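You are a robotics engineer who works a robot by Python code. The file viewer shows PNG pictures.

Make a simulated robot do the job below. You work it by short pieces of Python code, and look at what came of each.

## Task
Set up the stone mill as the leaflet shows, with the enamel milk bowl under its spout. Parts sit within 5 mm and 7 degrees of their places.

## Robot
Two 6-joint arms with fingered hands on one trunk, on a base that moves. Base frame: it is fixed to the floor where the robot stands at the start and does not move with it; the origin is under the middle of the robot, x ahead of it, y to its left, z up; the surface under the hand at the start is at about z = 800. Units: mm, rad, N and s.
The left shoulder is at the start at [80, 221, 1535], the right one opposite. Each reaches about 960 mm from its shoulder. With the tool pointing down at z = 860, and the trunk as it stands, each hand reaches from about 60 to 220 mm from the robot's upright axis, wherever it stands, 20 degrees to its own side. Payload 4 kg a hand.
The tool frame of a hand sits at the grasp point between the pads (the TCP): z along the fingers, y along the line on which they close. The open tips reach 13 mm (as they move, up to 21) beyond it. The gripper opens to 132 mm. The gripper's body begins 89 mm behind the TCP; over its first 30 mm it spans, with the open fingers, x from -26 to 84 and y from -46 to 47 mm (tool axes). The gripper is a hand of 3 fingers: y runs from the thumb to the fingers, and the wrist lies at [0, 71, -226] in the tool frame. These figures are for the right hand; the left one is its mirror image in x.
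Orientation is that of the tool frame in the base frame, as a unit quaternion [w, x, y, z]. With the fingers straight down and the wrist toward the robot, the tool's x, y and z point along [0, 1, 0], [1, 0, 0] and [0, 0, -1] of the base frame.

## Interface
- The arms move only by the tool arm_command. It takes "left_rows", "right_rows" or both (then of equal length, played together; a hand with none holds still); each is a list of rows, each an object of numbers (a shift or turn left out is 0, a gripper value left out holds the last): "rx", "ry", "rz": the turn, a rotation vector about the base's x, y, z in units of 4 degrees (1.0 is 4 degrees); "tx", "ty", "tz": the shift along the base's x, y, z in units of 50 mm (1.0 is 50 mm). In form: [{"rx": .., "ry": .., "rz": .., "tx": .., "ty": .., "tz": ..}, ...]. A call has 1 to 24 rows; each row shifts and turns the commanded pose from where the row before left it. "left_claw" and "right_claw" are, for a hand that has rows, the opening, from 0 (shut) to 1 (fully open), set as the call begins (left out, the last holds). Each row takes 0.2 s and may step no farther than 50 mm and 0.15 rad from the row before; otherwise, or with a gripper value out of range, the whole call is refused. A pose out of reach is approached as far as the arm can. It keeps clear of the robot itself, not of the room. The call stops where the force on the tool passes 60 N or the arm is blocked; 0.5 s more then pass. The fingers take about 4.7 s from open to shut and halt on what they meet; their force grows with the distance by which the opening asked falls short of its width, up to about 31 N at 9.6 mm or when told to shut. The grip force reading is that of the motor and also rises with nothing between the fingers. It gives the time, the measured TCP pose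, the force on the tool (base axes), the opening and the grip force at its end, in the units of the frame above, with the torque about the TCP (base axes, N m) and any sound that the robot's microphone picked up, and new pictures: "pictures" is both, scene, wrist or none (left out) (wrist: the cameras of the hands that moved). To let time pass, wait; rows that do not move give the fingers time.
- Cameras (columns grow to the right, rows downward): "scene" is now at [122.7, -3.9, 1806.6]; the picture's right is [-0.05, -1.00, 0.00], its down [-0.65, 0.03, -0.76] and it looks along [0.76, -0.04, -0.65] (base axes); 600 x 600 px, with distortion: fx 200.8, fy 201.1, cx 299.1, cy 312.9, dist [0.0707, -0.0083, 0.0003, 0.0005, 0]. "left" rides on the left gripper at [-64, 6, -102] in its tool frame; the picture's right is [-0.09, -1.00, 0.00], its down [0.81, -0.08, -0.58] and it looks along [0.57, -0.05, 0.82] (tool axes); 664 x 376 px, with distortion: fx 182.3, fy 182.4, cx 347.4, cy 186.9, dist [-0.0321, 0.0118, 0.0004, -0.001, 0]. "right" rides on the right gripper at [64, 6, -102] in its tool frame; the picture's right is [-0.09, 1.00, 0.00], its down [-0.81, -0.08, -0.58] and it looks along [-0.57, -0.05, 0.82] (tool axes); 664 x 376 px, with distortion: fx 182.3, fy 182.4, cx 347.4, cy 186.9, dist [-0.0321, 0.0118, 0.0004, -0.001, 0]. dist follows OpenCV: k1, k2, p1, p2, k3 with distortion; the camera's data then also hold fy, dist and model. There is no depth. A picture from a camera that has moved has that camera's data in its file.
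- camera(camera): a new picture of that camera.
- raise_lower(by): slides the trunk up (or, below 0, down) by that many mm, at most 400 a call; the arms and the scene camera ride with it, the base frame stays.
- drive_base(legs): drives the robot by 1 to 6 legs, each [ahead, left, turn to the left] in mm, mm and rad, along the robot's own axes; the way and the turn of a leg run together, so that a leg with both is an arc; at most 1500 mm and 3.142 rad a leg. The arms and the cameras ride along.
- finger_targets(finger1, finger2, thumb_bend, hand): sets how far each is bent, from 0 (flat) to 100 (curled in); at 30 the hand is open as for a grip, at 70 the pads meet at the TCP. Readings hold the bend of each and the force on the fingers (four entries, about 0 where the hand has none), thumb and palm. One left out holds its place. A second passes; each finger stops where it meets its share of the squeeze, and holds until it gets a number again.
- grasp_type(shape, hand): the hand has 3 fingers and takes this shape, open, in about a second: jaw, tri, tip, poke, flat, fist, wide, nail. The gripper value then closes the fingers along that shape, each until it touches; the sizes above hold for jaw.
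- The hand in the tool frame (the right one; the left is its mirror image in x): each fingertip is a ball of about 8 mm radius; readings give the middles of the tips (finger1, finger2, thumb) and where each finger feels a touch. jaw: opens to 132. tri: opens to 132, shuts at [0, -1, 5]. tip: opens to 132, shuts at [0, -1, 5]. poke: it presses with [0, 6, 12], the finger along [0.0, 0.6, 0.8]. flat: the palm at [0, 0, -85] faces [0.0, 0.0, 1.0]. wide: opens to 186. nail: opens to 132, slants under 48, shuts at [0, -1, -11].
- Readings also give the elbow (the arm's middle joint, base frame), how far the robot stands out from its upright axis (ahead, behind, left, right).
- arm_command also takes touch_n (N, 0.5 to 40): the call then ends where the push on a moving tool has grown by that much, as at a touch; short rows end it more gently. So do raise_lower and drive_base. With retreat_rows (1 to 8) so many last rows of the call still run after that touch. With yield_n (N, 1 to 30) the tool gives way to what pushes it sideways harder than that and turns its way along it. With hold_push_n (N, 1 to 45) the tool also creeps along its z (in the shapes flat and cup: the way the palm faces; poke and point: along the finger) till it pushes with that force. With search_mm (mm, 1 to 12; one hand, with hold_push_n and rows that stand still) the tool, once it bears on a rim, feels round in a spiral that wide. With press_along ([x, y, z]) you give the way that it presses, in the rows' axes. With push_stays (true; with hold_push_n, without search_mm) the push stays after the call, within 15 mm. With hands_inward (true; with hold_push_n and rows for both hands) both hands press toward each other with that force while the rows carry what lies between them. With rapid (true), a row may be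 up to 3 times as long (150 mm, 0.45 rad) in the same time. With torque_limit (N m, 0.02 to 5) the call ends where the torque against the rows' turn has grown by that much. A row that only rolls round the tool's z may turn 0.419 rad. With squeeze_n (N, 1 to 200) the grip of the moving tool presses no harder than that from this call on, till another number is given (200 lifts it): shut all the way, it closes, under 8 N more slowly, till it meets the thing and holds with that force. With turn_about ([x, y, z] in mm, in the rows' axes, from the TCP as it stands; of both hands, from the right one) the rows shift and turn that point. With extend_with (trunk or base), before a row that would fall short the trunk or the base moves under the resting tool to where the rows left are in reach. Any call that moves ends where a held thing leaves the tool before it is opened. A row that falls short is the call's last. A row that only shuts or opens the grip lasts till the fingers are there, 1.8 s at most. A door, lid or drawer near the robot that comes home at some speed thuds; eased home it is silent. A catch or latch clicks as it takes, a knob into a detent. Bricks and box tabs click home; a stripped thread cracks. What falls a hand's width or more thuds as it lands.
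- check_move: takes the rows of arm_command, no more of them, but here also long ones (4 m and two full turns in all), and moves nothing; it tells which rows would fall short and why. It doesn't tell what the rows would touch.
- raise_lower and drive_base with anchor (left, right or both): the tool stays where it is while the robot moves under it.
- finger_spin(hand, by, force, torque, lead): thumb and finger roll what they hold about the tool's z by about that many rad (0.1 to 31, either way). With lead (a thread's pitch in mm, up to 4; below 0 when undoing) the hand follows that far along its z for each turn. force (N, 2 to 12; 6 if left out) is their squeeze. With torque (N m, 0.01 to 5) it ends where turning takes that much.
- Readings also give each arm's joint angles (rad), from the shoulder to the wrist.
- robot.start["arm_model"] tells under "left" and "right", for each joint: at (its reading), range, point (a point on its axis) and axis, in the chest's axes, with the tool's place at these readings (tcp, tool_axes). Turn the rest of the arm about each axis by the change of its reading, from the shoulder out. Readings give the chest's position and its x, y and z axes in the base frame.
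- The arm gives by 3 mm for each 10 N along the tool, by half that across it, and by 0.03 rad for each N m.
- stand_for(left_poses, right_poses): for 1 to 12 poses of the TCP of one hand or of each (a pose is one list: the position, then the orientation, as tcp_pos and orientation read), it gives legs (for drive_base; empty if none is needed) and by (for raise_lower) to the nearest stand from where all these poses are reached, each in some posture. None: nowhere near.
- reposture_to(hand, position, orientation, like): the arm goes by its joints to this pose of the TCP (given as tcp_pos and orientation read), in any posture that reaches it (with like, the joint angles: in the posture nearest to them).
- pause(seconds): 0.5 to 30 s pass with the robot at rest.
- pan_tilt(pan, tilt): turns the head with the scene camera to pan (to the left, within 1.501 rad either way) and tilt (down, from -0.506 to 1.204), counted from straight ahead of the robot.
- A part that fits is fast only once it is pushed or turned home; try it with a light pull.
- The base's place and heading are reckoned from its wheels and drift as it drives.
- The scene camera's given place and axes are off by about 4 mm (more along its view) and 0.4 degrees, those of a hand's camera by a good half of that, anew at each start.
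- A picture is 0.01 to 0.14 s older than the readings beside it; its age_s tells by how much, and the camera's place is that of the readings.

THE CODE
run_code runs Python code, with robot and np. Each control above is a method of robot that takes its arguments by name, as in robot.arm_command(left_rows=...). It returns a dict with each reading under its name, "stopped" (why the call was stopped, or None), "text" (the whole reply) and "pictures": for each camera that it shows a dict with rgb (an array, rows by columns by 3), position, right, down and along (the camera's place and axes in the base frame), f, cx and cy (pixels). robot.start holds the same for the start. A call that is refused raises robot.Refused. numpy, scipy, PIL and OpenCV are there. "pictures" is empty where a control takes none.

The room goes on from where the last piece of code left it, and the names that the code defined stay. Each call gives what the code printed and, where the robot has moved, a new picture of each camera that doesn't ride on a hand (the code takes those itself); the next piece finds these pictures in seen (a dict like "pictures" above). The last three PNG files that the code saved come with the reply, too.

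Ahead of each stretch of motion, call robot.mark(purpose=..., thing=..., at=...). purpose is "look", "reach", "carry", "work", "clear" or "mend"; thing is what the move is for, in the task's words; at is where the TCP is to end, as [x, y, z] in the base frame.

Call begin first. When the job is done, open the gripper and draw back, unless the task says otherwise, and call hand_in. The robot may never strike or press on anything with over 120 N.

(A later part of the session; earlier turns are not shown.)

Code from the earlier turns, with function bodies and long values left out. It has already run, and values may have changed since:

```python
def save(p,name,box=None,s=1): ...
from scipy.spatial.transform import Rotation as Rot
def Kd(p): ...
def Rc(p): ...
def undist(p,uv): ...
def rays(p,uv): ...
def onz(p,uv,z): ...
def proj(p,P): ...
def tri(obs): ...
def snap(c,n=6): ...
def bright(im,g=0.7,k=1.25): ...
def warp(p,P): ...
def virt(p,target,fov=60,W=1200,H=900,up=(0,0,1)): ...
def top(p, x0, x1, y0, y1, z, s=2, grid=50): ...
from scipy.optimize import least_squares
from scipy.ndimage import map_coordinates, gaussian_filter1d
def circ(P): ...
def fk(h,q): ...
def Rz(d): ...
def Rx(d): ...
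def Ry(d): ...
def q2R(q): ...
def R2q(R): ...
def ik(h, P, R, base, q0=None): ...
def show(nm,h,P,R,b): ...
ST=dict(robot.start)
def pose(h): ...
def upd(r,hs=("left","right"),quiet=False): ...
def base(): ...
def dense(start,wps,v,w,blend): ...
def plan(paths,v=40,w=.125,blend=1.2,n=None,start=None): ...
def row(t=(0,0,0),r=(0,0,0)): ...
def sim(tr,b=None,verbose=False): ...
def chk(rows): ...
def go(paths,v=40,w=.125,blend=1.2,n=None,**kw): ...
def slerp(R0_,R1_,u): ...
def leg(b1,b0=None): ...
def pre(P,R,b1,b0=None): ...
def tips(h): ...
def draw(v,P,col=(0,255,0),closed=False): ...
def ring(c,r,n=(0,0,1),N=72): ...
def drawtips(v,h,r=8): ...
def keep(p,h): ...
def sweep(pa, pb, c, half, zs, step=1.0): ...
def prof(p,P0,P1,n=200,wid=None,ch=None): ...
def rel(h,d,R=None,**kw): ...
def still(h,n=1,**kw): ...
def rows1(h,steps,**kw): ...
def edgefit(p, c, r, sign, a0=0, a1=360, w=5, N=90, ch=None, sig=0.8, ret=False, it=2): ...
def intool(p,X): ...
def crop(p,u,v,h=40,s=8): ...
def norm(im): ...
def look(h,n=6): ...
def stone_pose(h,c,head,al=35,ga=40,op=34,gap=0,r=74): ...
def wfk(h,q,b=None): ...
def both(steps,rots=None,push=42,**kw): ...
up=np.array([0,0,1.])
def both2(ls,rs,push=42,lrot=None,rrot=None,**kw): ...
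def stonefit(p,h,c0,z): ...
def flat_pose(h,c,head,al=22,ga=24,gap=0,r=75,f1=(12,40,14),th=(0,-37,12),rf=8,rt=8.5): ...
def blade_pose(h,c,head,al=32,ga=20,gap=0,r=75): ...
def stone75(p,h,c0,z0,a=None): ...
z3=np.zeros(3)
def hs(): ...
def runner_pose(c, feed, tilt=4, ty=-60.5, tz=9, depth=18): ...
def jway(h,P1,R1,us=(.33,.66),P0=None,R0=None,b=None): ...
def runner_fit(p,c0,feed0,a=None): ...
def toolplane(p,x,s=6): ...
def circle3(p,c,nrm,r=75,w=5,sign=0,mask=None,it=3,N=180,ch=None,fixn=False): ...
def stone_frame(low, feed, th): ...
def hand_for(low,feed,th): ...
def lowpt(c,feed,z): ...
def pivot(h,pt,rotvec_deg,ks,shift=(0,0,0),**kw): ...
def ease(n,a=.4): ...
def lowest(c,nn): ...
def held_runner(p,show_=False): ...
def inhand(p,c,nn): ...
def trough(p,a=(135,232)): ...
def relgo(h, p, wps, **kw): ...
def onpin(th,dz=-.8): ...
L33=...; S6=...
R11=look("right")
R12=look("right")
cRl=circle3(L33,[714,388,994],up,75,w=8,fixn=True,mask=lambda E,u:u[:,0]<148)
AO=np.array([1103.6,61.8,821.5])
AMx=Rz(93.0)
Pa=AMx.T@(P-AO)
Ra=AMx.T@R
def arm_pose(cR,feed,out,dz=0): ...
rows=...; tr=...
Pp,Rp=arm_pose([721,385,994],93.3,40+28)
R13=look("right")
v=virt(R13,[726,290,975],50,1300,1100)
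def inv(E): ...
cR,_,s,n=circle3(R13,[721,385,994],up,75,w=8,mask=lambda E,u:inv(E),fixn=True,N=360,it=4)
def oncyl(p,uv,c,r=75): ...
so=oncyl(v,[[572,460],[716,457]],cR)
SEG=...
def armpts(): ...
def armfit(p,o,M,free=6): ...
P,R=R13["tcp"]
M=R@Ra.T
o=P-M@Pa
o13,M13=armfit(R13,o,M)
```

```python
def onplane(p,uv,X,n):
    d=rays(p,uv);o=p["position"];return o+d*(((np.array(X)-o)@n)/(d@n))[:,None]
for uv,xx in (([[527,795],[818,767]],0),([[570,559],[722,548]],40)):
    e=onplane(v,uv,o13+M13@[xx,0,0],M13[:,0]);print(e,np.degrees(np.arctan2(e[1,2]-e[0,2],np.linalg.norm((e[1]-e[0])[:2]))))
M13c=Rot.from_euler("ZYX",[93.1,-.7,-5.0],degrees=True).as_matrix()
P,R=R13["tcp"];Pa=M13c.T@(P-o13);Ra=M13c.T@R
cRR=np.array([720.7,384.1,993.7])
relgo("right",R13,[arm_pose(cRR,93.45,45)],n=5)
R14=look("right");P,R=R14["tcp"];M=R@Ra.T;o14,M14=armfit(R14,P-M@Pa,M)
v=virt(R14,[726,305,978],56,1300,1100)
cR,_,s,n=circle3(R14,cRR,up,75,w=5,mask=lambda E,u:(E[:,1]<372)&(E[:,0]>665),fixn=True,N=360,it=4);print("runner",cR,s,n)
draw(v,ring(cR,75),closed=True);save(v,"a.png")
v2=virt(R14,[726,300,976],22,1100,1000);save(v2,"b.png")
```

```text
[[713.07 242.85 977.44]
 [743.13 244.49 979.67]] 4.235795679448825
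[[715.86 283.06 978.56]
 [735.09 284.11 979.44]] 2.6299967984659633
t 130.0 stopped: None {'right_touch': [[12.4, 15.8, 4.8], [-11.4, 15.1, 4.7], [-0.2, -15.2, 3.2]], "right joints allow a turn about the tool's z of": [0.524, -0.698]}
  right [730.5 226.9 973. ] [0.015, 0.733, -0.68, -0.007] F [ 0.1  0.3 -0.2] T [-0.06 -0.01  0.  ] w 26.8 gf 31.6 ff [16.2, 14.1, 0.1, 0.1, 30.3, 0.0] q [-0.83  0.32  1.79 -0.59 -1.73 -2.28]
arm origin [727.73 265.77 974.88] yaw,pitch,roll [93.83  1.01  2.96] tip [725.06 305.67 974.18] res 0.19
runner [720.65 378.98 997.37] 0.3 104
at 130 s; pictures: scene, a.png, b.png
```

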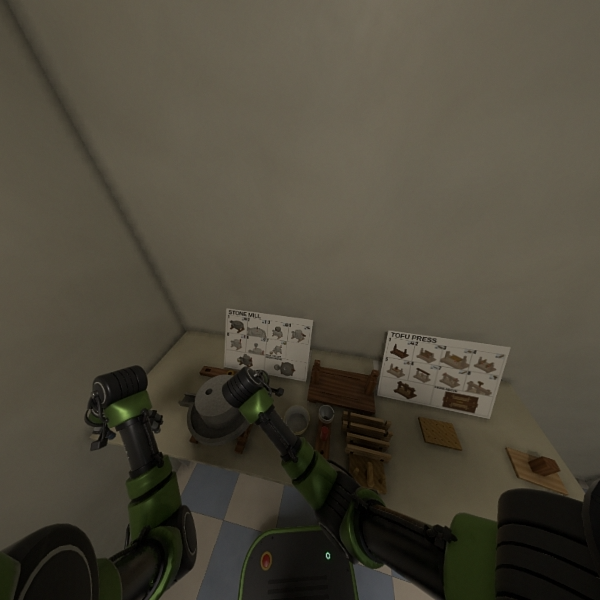

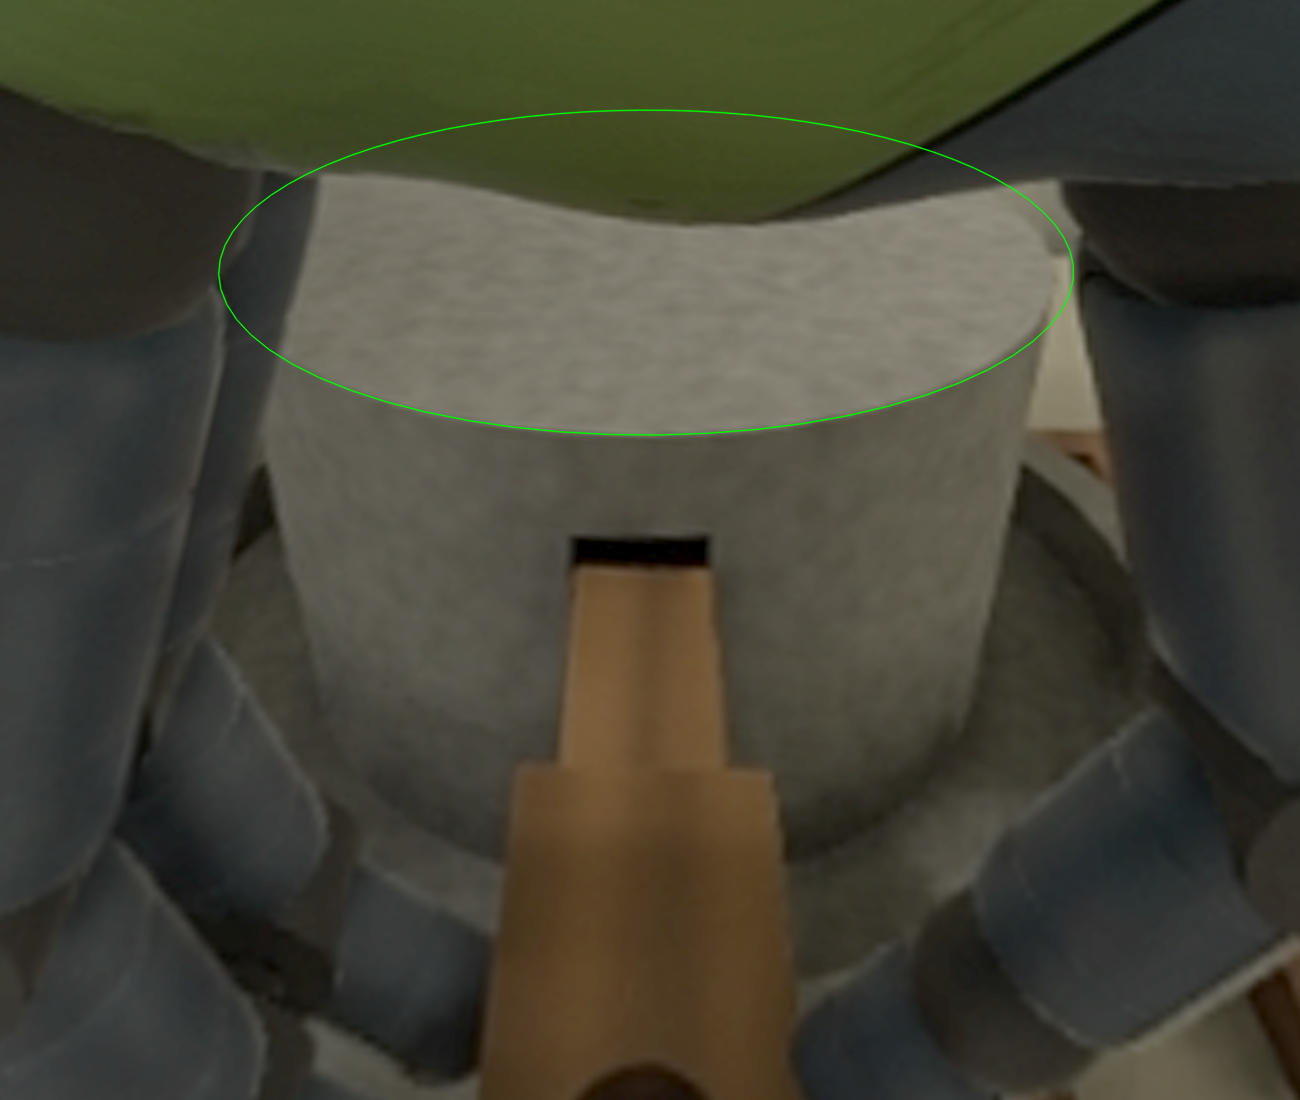

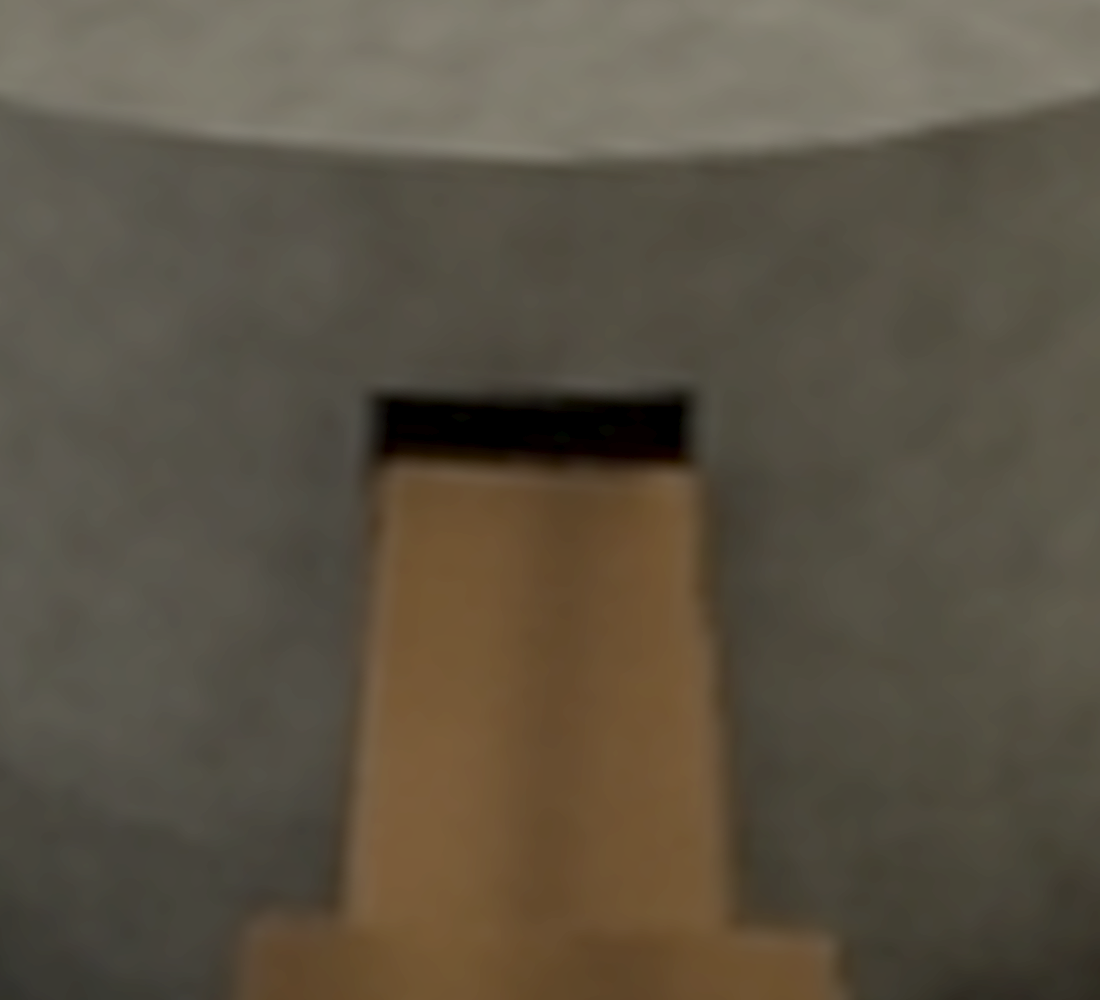

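```python
so=oncyl(v2,[[370,396],[690,394]],np.array([720.8,384.3,994]));print(so,R14["tcp"][0],(P-M@Pa)+M@[40,0,0])
fd=Rz(93.45)@np.array([1,0,0.])
robot.mark(purpose="work",thing="crank arm of the stone mill",at=[728,273,973])
tipc=(P-M@Pa)+M@[40,0,-10]
rs=[row(2*fd+[0,0,.2],-1.4*fd)]+[row(3*fd)]*7
r=upd(robot.arm_command(right_rows=rs,turn_about=[float(x) for x in tipc-P],touch_n=8),("right",))
R15=look("right");print(R15["tcp"][0])
save(virt(R15,[726,305,976],30,1100,900),"b.png")
```

```text
[[713.97 309.61 976.43]
 [734.17 310.5  976.87]] [731.44 226.94 972.49] [724.73 305.69 975.07]
t 131.5 stopped: stopped in row 5 (right hand): the force on the tool changed by as much as was asked; the commanded pose now lies on the row's line, as far along as the tool got {'right_touch': [[12.5, 16.0, 5.0], [-11.0, 14.8, 5.0], [0.3, -14.7, 2.9]], "right joints allow a turn about the tool's z of": [0.524, -0.698], 'stopped in row 5 (right hand)': "the force on the tool changed by as much as was asked; the commanded pose now lies on the row's line, as far along as the tool got"}
  right [731.7 230.5 972.7] [0.01, 0.733, -0.68, 0.001] F [ 1.1 -2.7 -0.6] T [-0.01 -0.02 -0.01] w 26.8 gf 31.2 ff [16.3, 14.1, 0.0, 0.1, 30.5, 0.0] q [-0.84  0.33  1.78 -0.61 -1.72 -2.27]
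[731.64 230.65 971.69]
at 132 s; pictures: scene, b.png
```

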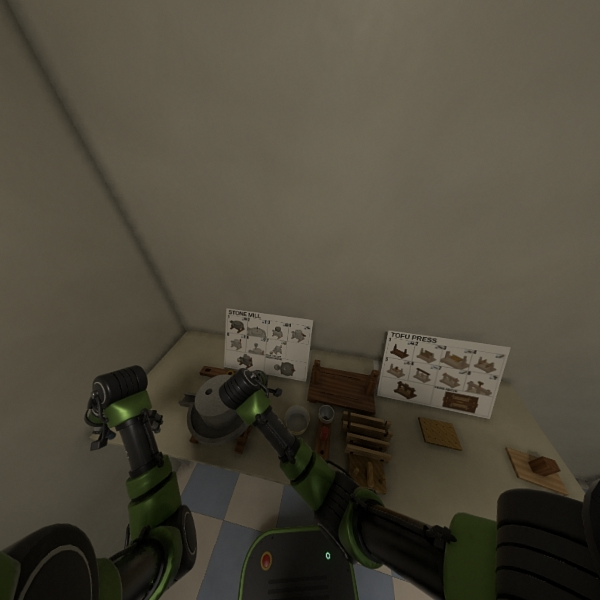

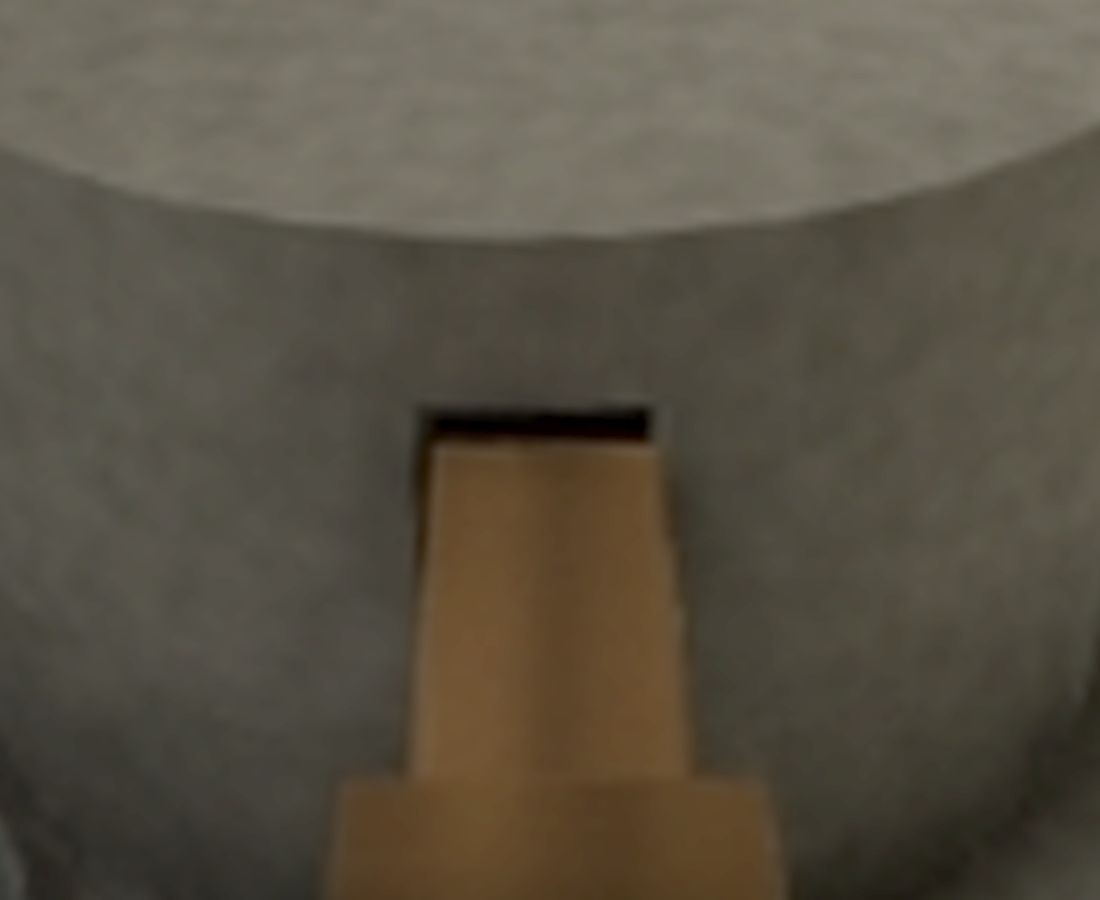

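```python
r=rows1("right",[-1.2*fd+[-.5,0,1.1],np.array([-.5,0,1.2])]+[3*fd]*7,touch_n=8)
R15=look("right");print(R15["tcp"][0])
save(virt(R15,[726,305,976],30,1100,900),"b.png")
```

```text
t 133.2 stopped: stopped in row 6 (right hand): the force on the tool changed by as much as was asked; the commanded pose now lies on the row's line, as far along as the tool got {'right_touch': [[13.2, 15.0, 4.0], [-11.3, 15.1, 4.2], [-0.3, -15.4, 3.4]], "right joints allow a turn about the tool's z of": [0.524, -0.698], 'stopped in row 6 (right hand)': "the force on the tool changed by as much as was asked; the commanded pose now lies on the row's line, as far along as the tool got"}
  right [730.6 232.1 975.1] [0.01, 0.733, -0.68, 0.001] F [ 0.9 -0.7  0.1] T [-0.05 -0.02 -0.05] w 26.7 gf 31.3 ff [15.7, 15.2, 0.0, 0.0, 31.3, 0.0] q [-0.85  0.33  1.78 -0.61 -1.72 -2.27]
[730.77 232.75 975.09]
at 133 s; pictures: scene, b.png
```

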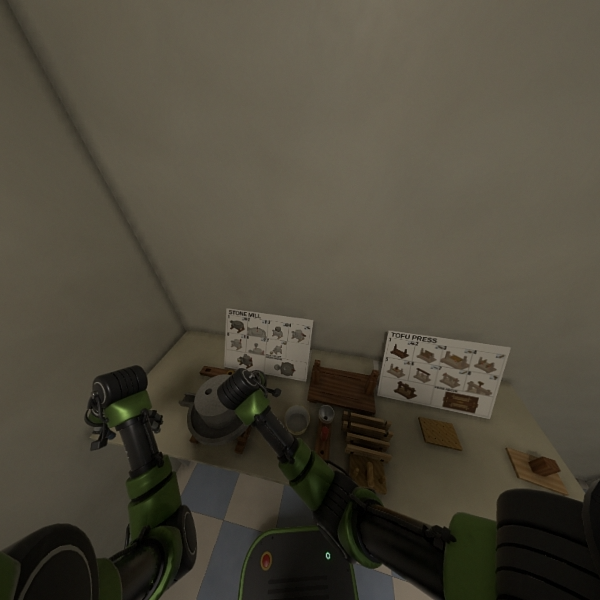

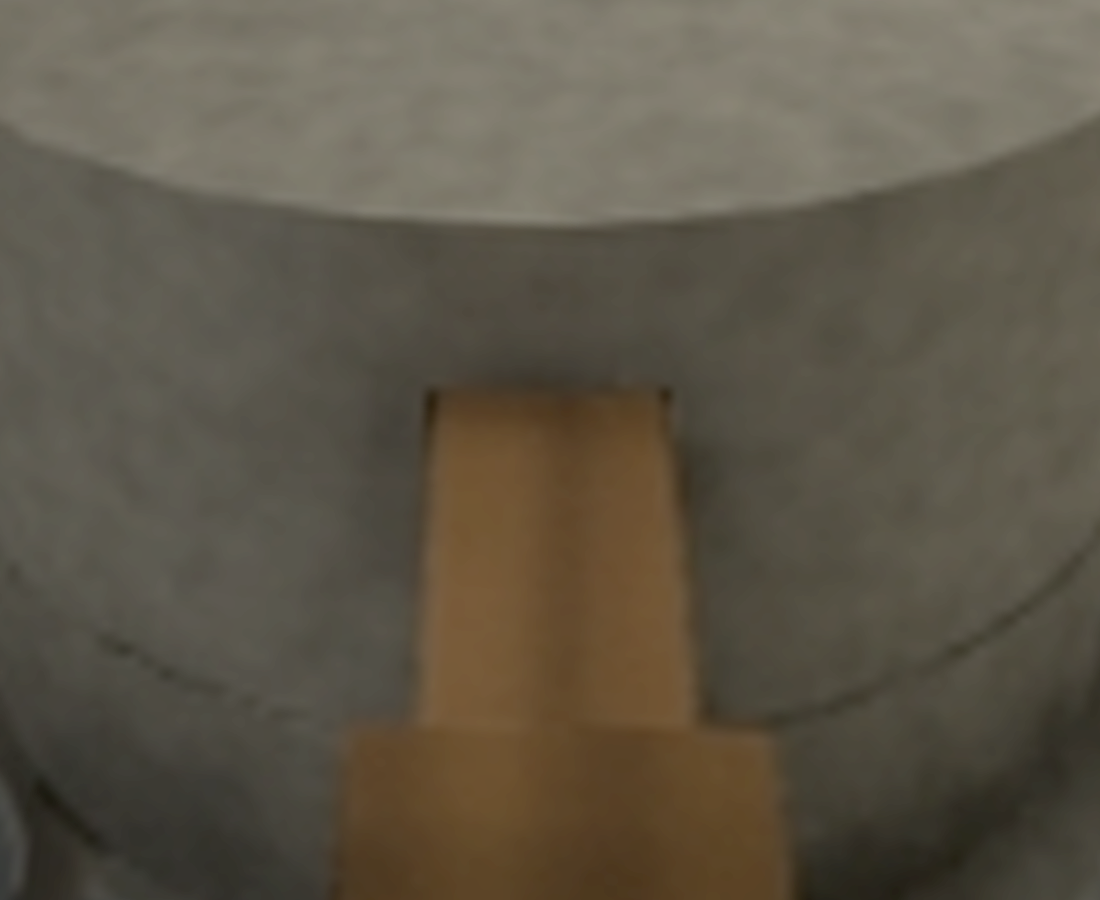

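```python
r=rows1("right",[-.5*fd+[0,0,-1.1]])
r=upd(robot.arm_command(right_rows=[row()]*3,hold_push_n=18,search_mm=4,press_along=[float(x) for x in fd]),("right",))
print([l for l in r["text"].split("\n") if not l.startswith(("left_","right_","chest","trunk","robot","stands","head"))])
R15=look("right");print(R15["tcp"][0])
save(virt(R15,[726,300,976],44,1100,1000),"b.png")
```

```text
t 134.6 stopped: None {'right_touch': [[11.9, 15.3, 3.8], [-11.4, 15.2, 4.0], [-0.6, -15.3, 2.4]], "right joints allow a turn about the tool's z of": [0.524, -0.698]}
  right [730.4 230.4 972.6] [0.009, 0.733, -0.68, 0.0] F [-0.1 -0.1 -0.5] T [-0.01  0.   -0.03] w 26.7 gf 31.2 ff [15.6, 15.5, 0.1, 0.1, 31.0, 0.0] q [-0.85  0.33  1.78 -0.61 -1.72 -2.27]
t 146.8 stopped: stopped in row 3 (right hand): it sank and bears again, or is held from two sides; the commanded pose is now the measured one {'left_mean force': [0.0, 0.01, 0.02], 'right_mean force': [0.18, -5.43, 0.13], 'right_touch': [[11.8, 16.3, 4.9], [-11.3, 14.3, 4.5], [0.3, -14.2, 3.0]], "right joints allow a turn about the tool's z of": [0.524, -0.873], 'the right tool went since the first touch': [-0.8, 40.2, 1.4], 'stopped in row 3 (right hand)': 'it sank and bears again, or is held from two sides; the commanded pose is now the measured one'}
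  right [730.5 273.  975.9] [0.002, 0.733, -0.68, 0.017] F [ 0.6 -5.2  0.1] T [ 0.   -0.01 -0.02] w 26.2 gf 30.5 ff [14.4, 15.8, 0.0, 0.0, 30.8, 0.1] q [-0.9   0.42  1.63 -0.66 -1.69 -2.22]
['time: 146.8', "right joints allow a turn about the tool's z of: [0.524, -0.873]", 'the right tool went since the first touch: [-0.8, 40.2, 1.4]', 'stopped in row 3 (right hand): it sank and bears again, or is held from two sides; the commanded pose is now the measured one']
[730.36 272.68 974.79]
at 147 s; pictures: scene, b.png
```

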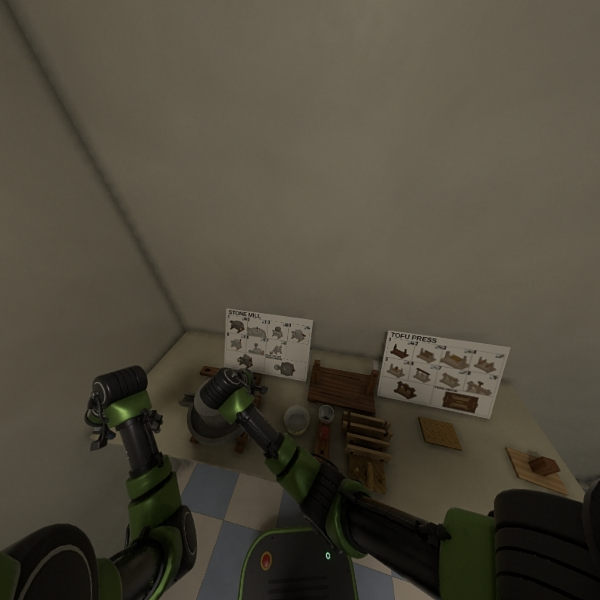

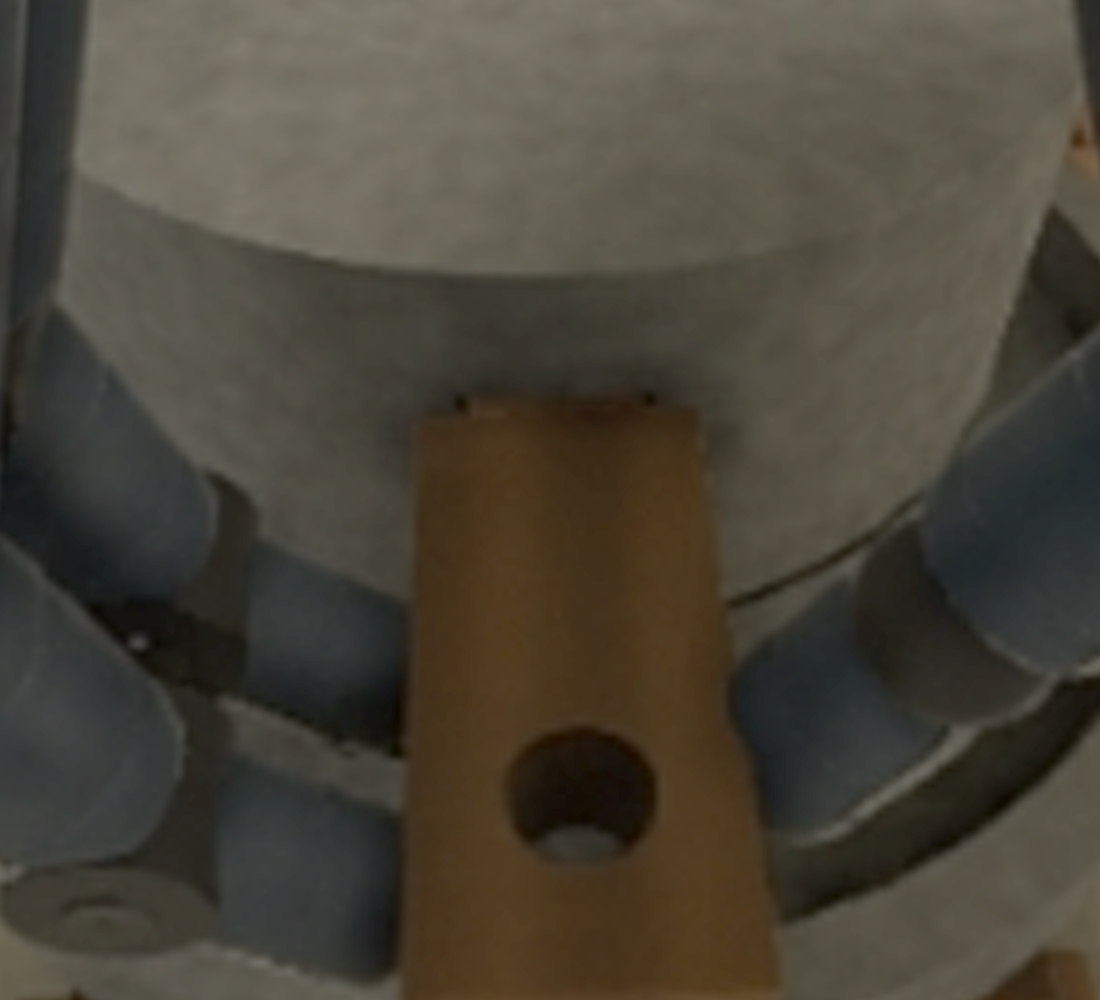

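```python
def notes(r): print([l for l in r["text"].split("\n") if not l.startswith(("left_","right_","chest","trunk","robot","stands","head","time")) and "allow" not in l])
r=upd(robot.arm_command(right_rows=[row()]*7,hold_push_n=26,press_along=[float(x) for x in fd]),("right",));notes(r)
R16=look("right");print(R16["tcp"][0])
save(np.hstack([norm(crop(p,355,215,30,10)) for p in (R15,R16)]),"a.png")
for p in (R15,R16):
    print("runner",circle3(p,[721,386,994],up,75,w=4,mask=lambda E,u:(u[:,0]>300)&(u[:,0]<415)&(u[:,1]<305),fixn=True,N=360,it=4))
```

```text
t 148.3 stopped: None {'left_mean force': [0.22, -0.16, 0.04], 'right_mean force': [0.53, -17.05, 1.24], 'right_touch': [[12.5, 15.7, 5.3], [-10.5, 16.4, 5.5], [-0.5, -13.9, 3.7]], "right joints allow a turn about the tool's z of": [0.524, -0.873]}
  right [730.9 275.  974. ] [0.004, 0.733, -0.68, 0.02] F [ -0.4 -22.7   1.3] T [-0.04  0.04  0.05] w 26.2 gf 31.0 ff [15.0, 16.5, 0.1, 0.1, 29.7, 0.0] q [-0.9   0.44  1.6  -0.66 -1.69 -2.21]
[]
[730.71 274.86 974.09]
runner (array([721.83, 386.69, 995.64]), array([0., 0., 1.]), 0.19, 62)
runner (array([721.04, 388.53, 994.1 ]), array([0., 0., 1.]), 0.21, 62)
at 148 s; pictures: scene, a.png
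```

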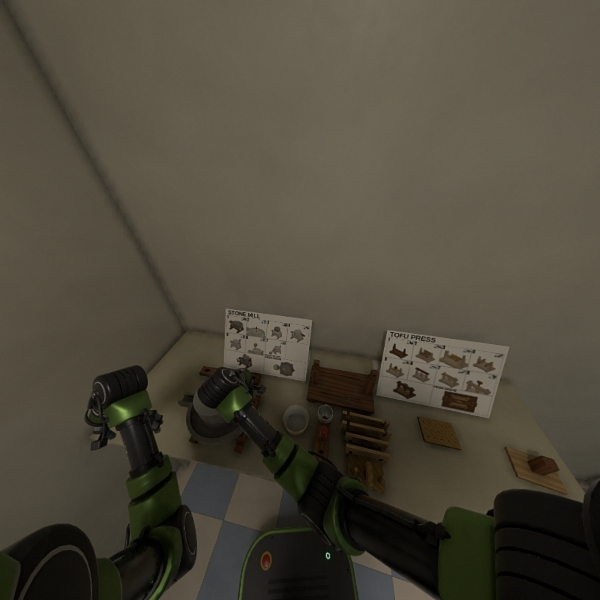

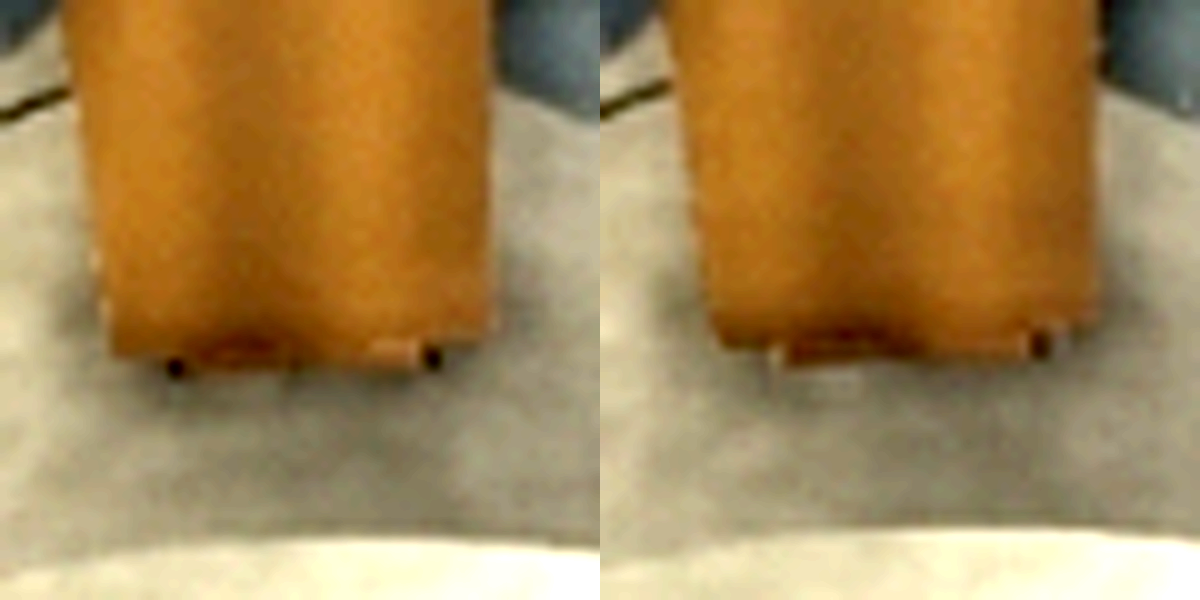

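```python
r=rows1("right",[-2*fd]*3+[-1*fd]*2+[z3]*2);notes(r)
R17=look("right");print(R17["tcp"][0])
save(np.hstack([norm(crop(p,355,215,30,10)) for p in (R16,R17)]),"a.png")
```

```text
t 149.8 stopped: None {'left_mean force': [0.37, 0.05, 0.14], 'right_mean force': [0.19, -7.07, 0.03], 'right_touch': [[11.6, 16.8, 5.7], [-10.8, 16.5, 4.4], [-0.7, -13.6, 3.1]], "right joints allow a turn about the tool's z of": [0.524, -0.873]}
  right [730.7 274.7 974.1] [0.002, 0.734, -0.679, 0.018] F [ 0.3 -6.   0.6] T [-0.03 -0.02 -0.01] w 26.1 gf 31.5 ff [14.7, 15.6, 0.0, 0.0, 30.4, 0.0] q [-0.9   0.42  1.62 -0.66 -1.69 -2.22]
[]
[730.25 275.04 974.18]
at 150 s; pictures: scene, a.png
```

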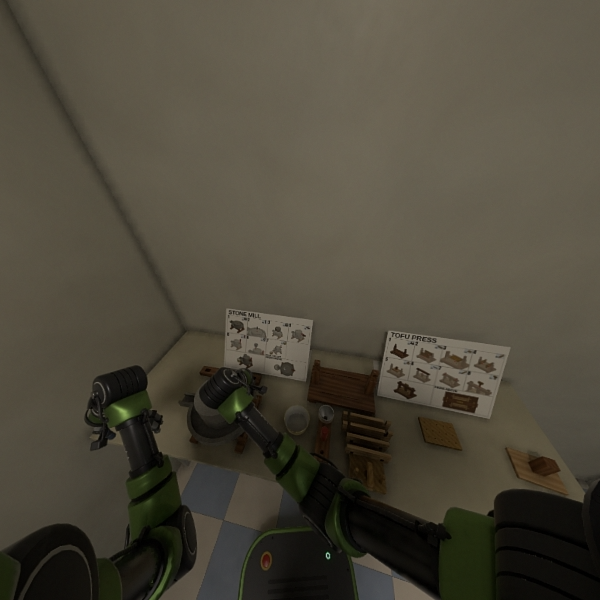

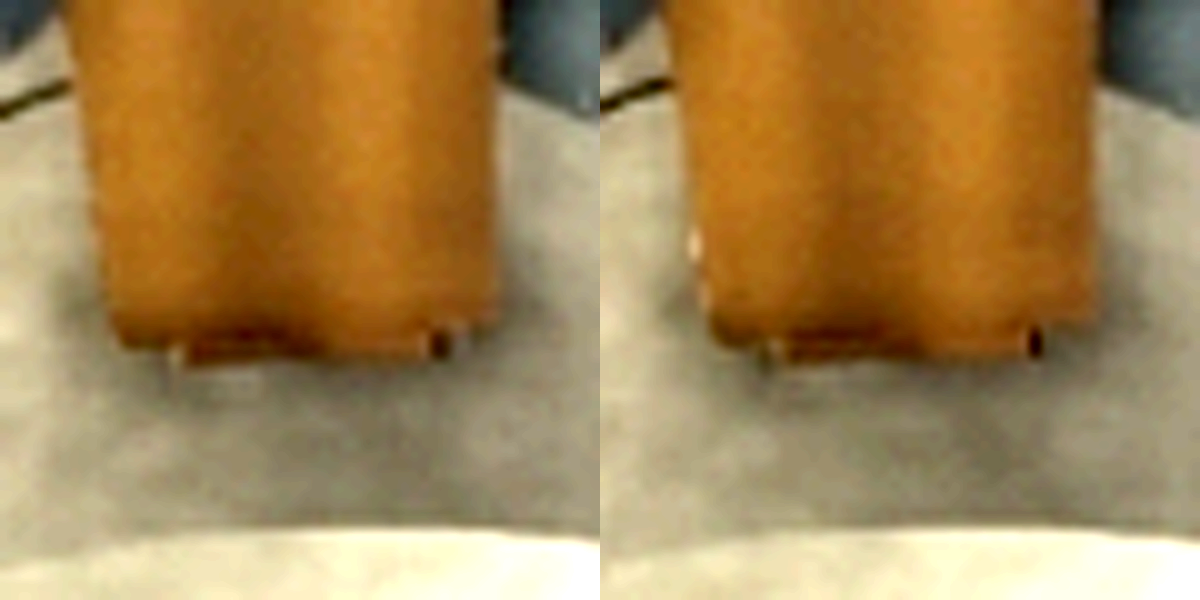

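```python
r=rows1("right",[-2*fd]*2+[-1.5*fd]+[z3]*3);notes(r)
R17=look("right");print(R17["tcp"][0])
save(np.hstack([norm(crop(p,355,215,30,10)) for p in (R16,R17)]),"a.png")
```

```text
t 151.1 stopped: None {'left_mean force': [0.62, -0.22, 0.47], 'right_mean force': [0.8, 0.73, -0.33], 'right_touch': [[11.9, 16.5, 4.7], [-11.6, 16.4, 4.6], [0.0, -14.2, 3.4]], "right joints allow a turn about the tool's z of": [0.524, -0.873]}
  right [730.3 270.5 974.6] [0.001, 0.734, -0.679, 0.016] F [ 0.5  0.7 -0.3] T [-0.03 -0.01 -0.04] w 26.1 gf 30.9 ff [14.7, 15.1, 0.1, 0.0, 30.5, 0.0] q [-0.89  0.41  1.64 -0.66 -1.69 -2.22]
[]
[729.9  270.73 973.99]
at 151 s; pictures: scene, a.png
```

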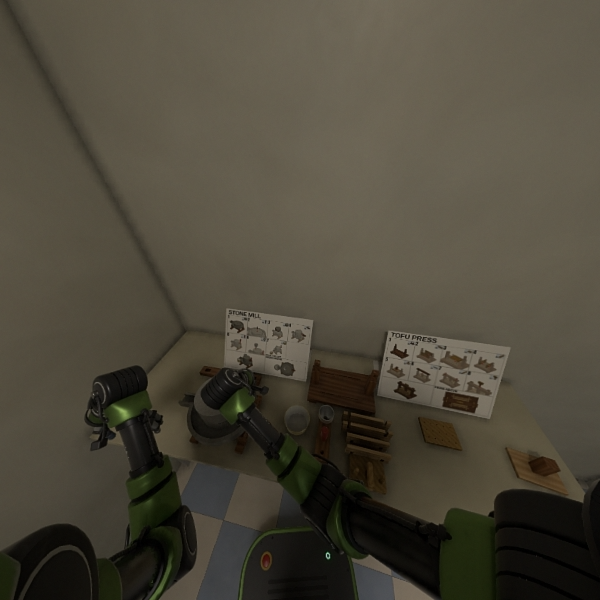

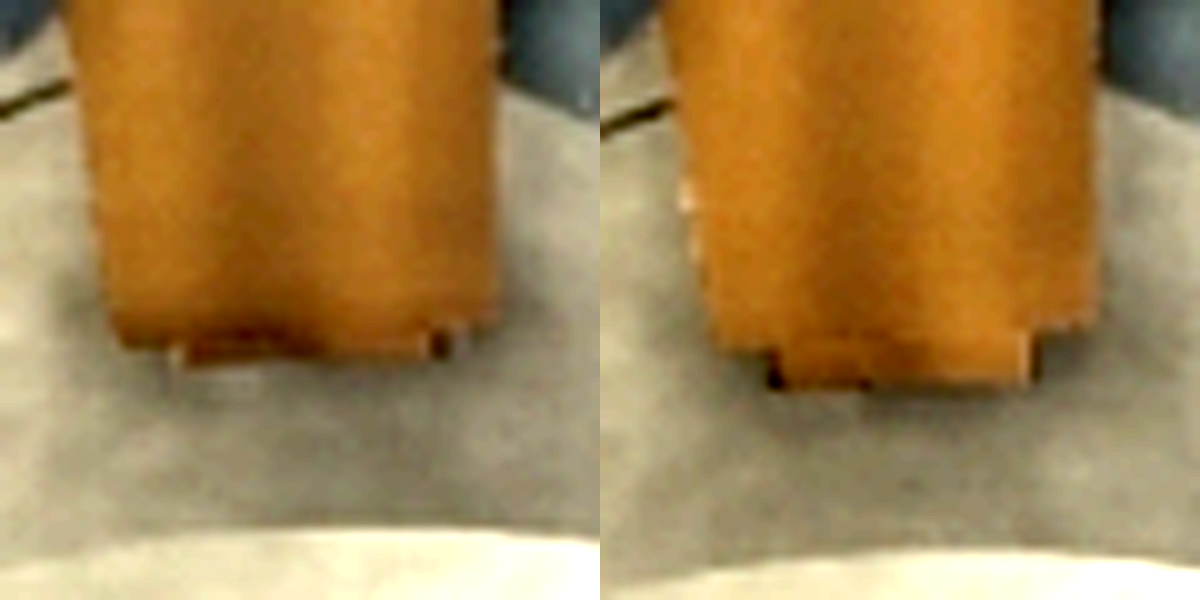

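```python
r=upd(robot.arm_command(right_rows=[row()]*12,hold_push_n=33,press_along=[float(x) for x in fd]),("right",));notes(r)
R18=look("right");print(R18["tcp"][0])
save(np.hstack([norm(crop(p,355,215,30,10)) for p in (R16,R18)]),"a.png")
print("runner",circle3(R18,[721,386,994],up,75,w=4,mask=lambda E,u:(u[:,0]>300)&(u[:,0]<415)&(u[:,1]<305),fixn=True,N=360,it=4))
# the leaflet's top view, from the close picture taken on the way in
vT=virt(R13,[975,250,850],62,1500,1000);save(vT,"b.png")
```

```text
t 153.9 stopped: None {'left_mean force': [-0.18, 0.18, 0.11], 'right_mean force': [0.73, -16.15, 0.7], 'right_touch': [[11.9, 16.0, 5.2], [-10.7, 16.5, 5.3], [0.1, -13.6, 2.8]], "right joints allow a turn about the tool's z of": [0.524, -0.873]}
  right [728.8 290.1 972.6] [0.006, 0.732, -0.68, 0.021] F [  1.3 -22.5   0.6] T [-0.09  0.   -0.04] w 26.1 gf 30.7 ff [14.9, 15.3, 0.1, 0.0, 30.6, 0.0] q [-0.91  0.48  1.54 -0.67 -1.68 -2.19]
[]
[728.9  290.9  972.72]
runner (array([720.81, 388.71, 992.79]), array([0., 0., 1.]), 0.18, 61)
at 154 s; pictures: scene, a.png, b.png
```

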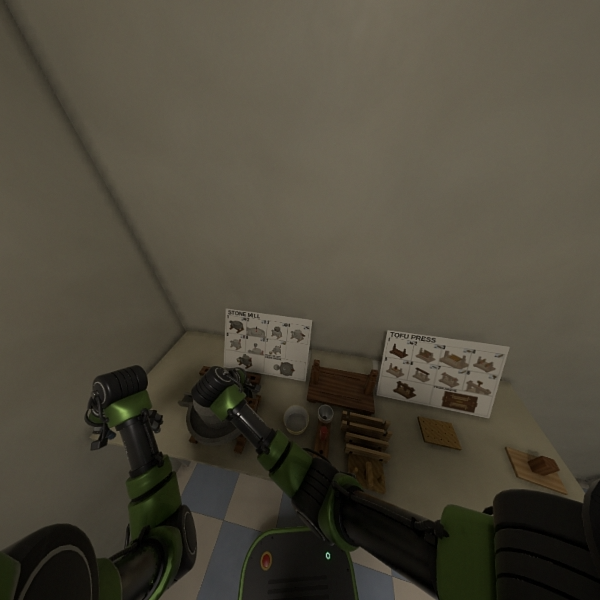

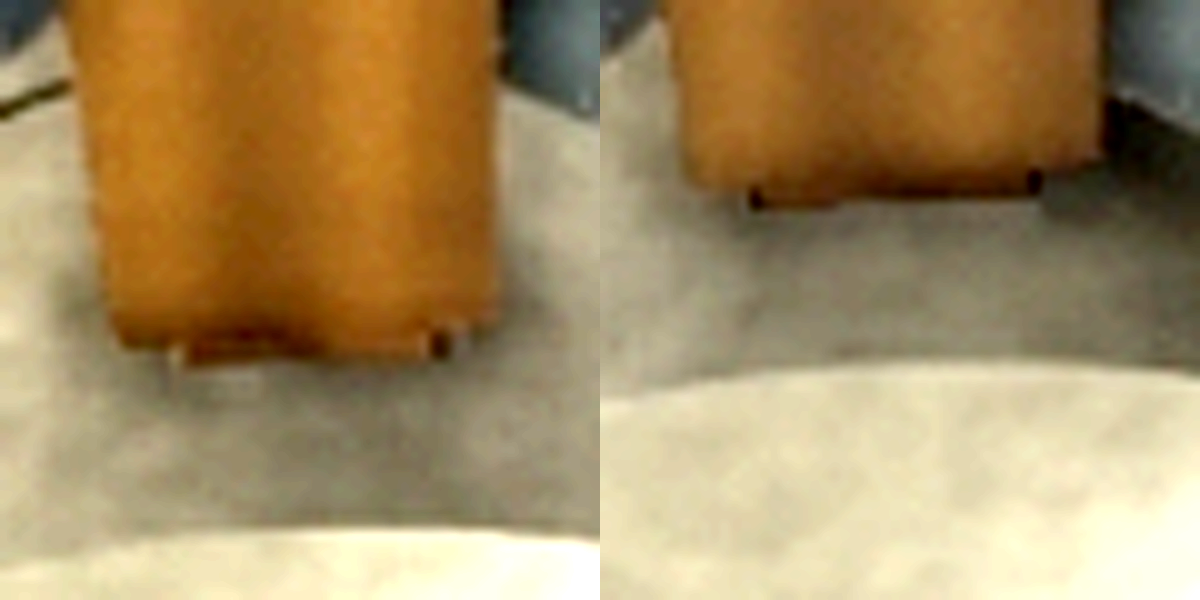

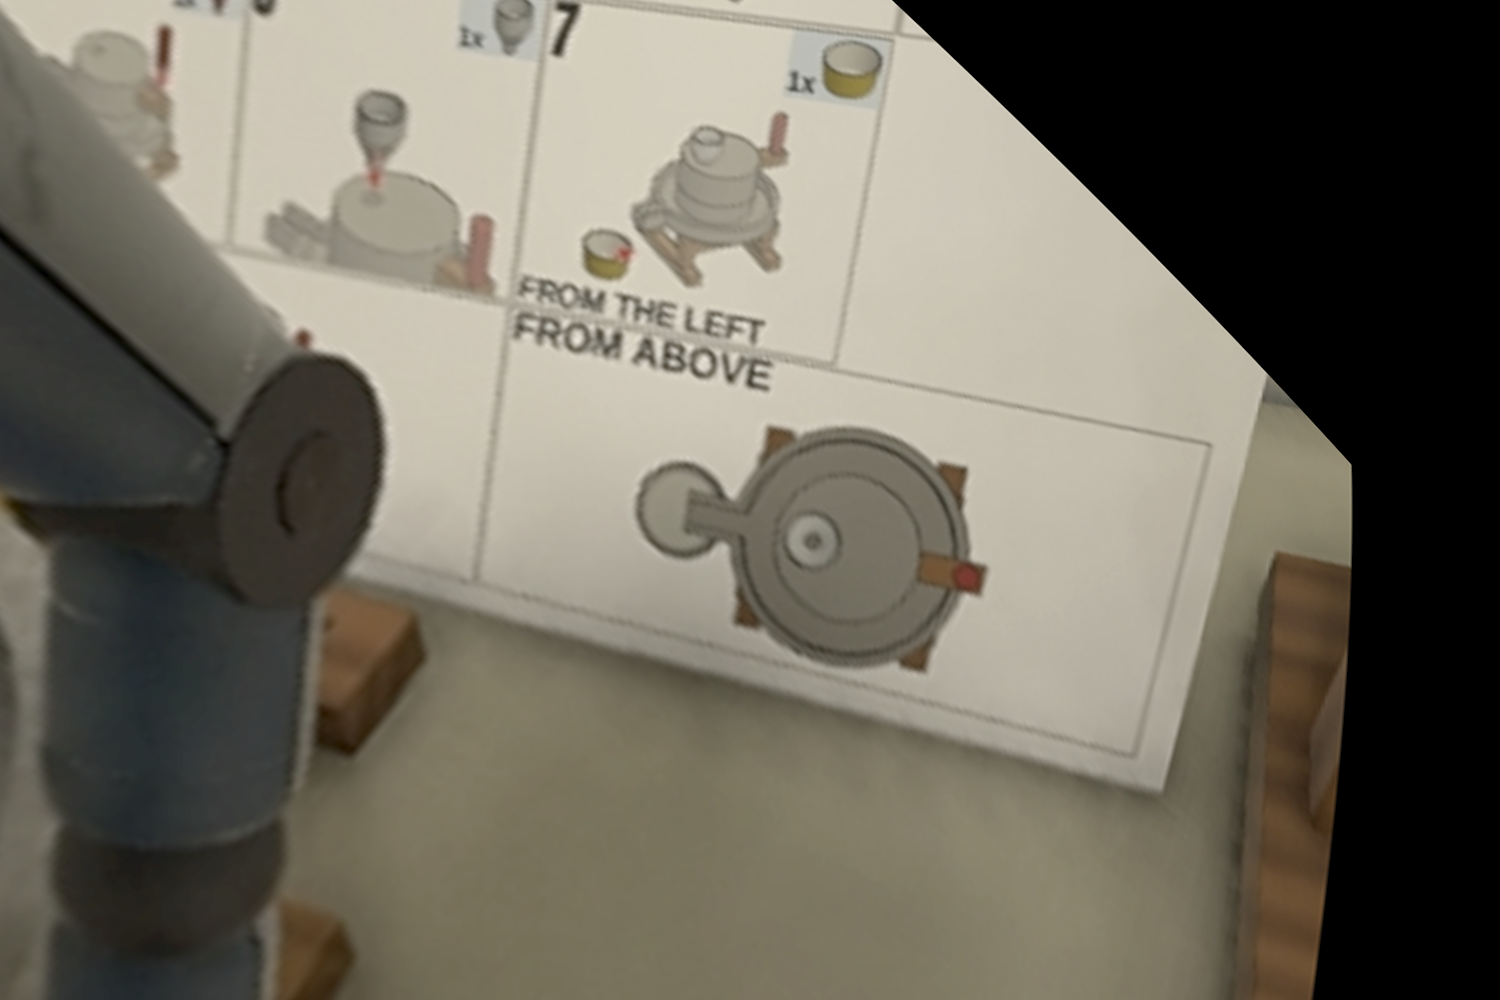

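```python
print(pose("right"),pose("left"),base())
```

```text
(array([728.8, 290.1, 972.6]), array([[ 0.07, -1.  ,  0.02],
       [-1.  , -0.07, -0.04],
       [ 0.04, -0.02, -1.  ]])) (array([ 561.8,  547.2, 1002.5]), array([[ 0.9 ,  0.44, -0.  ],
       [ 0.44, -0.9 ,  0.01],
       [ 0.  , -0.01, -1.  ]])) [329.4, -21.5, np.float64(18.17948123998674), 1401.7]
at 154 s; pictures: none, as the robot has not moved
```

```python
pR=look("right");pL=look("left");pS=snap("scene")
save(pR,"a.png",s=2);save(pL,"b.png",s=2);save(pS,"c.png",s=2)
print({k:v for k,v in ST.items() if k.startswith("head") or k.startswith("right_")})
```

```text
{'right_tcp_pos': [728.8, 290.1, 972.6], 'right_orientation': [0.006, 0.732, -0.68, 0.021], 'right_contact_force': [1.3, -22.5, 0.6], 'right_torque': [-0.09, 0.0, -0.04], 'right_grip_width': 26.1, 'right_gripper_force': 30.7, 'right_shape': 'jaw', 'right_bend': [62.0, 63.0, 62.0], 'right_finger forces': [14.9, 15.3, 0.1, 0.0, 30.6, 0.0], 'right_fingertips': [[11.5, 20.7, 5.2], [-12.2, 20.5, 4.3], [-0.1, -20.3, 3.2]], 'right_joint angles': [-0.913, 0.476, 0.0, 1.536, -0.665, -1.679, -2.189], 'right_elbow': [543.3, -11.2, 1086.2], 'head pan, tilt': [-0.047, 0.703], 'right_mean force': [0.73, -16.15, 0.7], 'right_touch': [[11.9, 16.0, 5.2], [-10.7, 16.5, 5.3], [0.1, -13.6, 2.8]]}
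at 154 s; pictures: a.png, b.png, c.png
```

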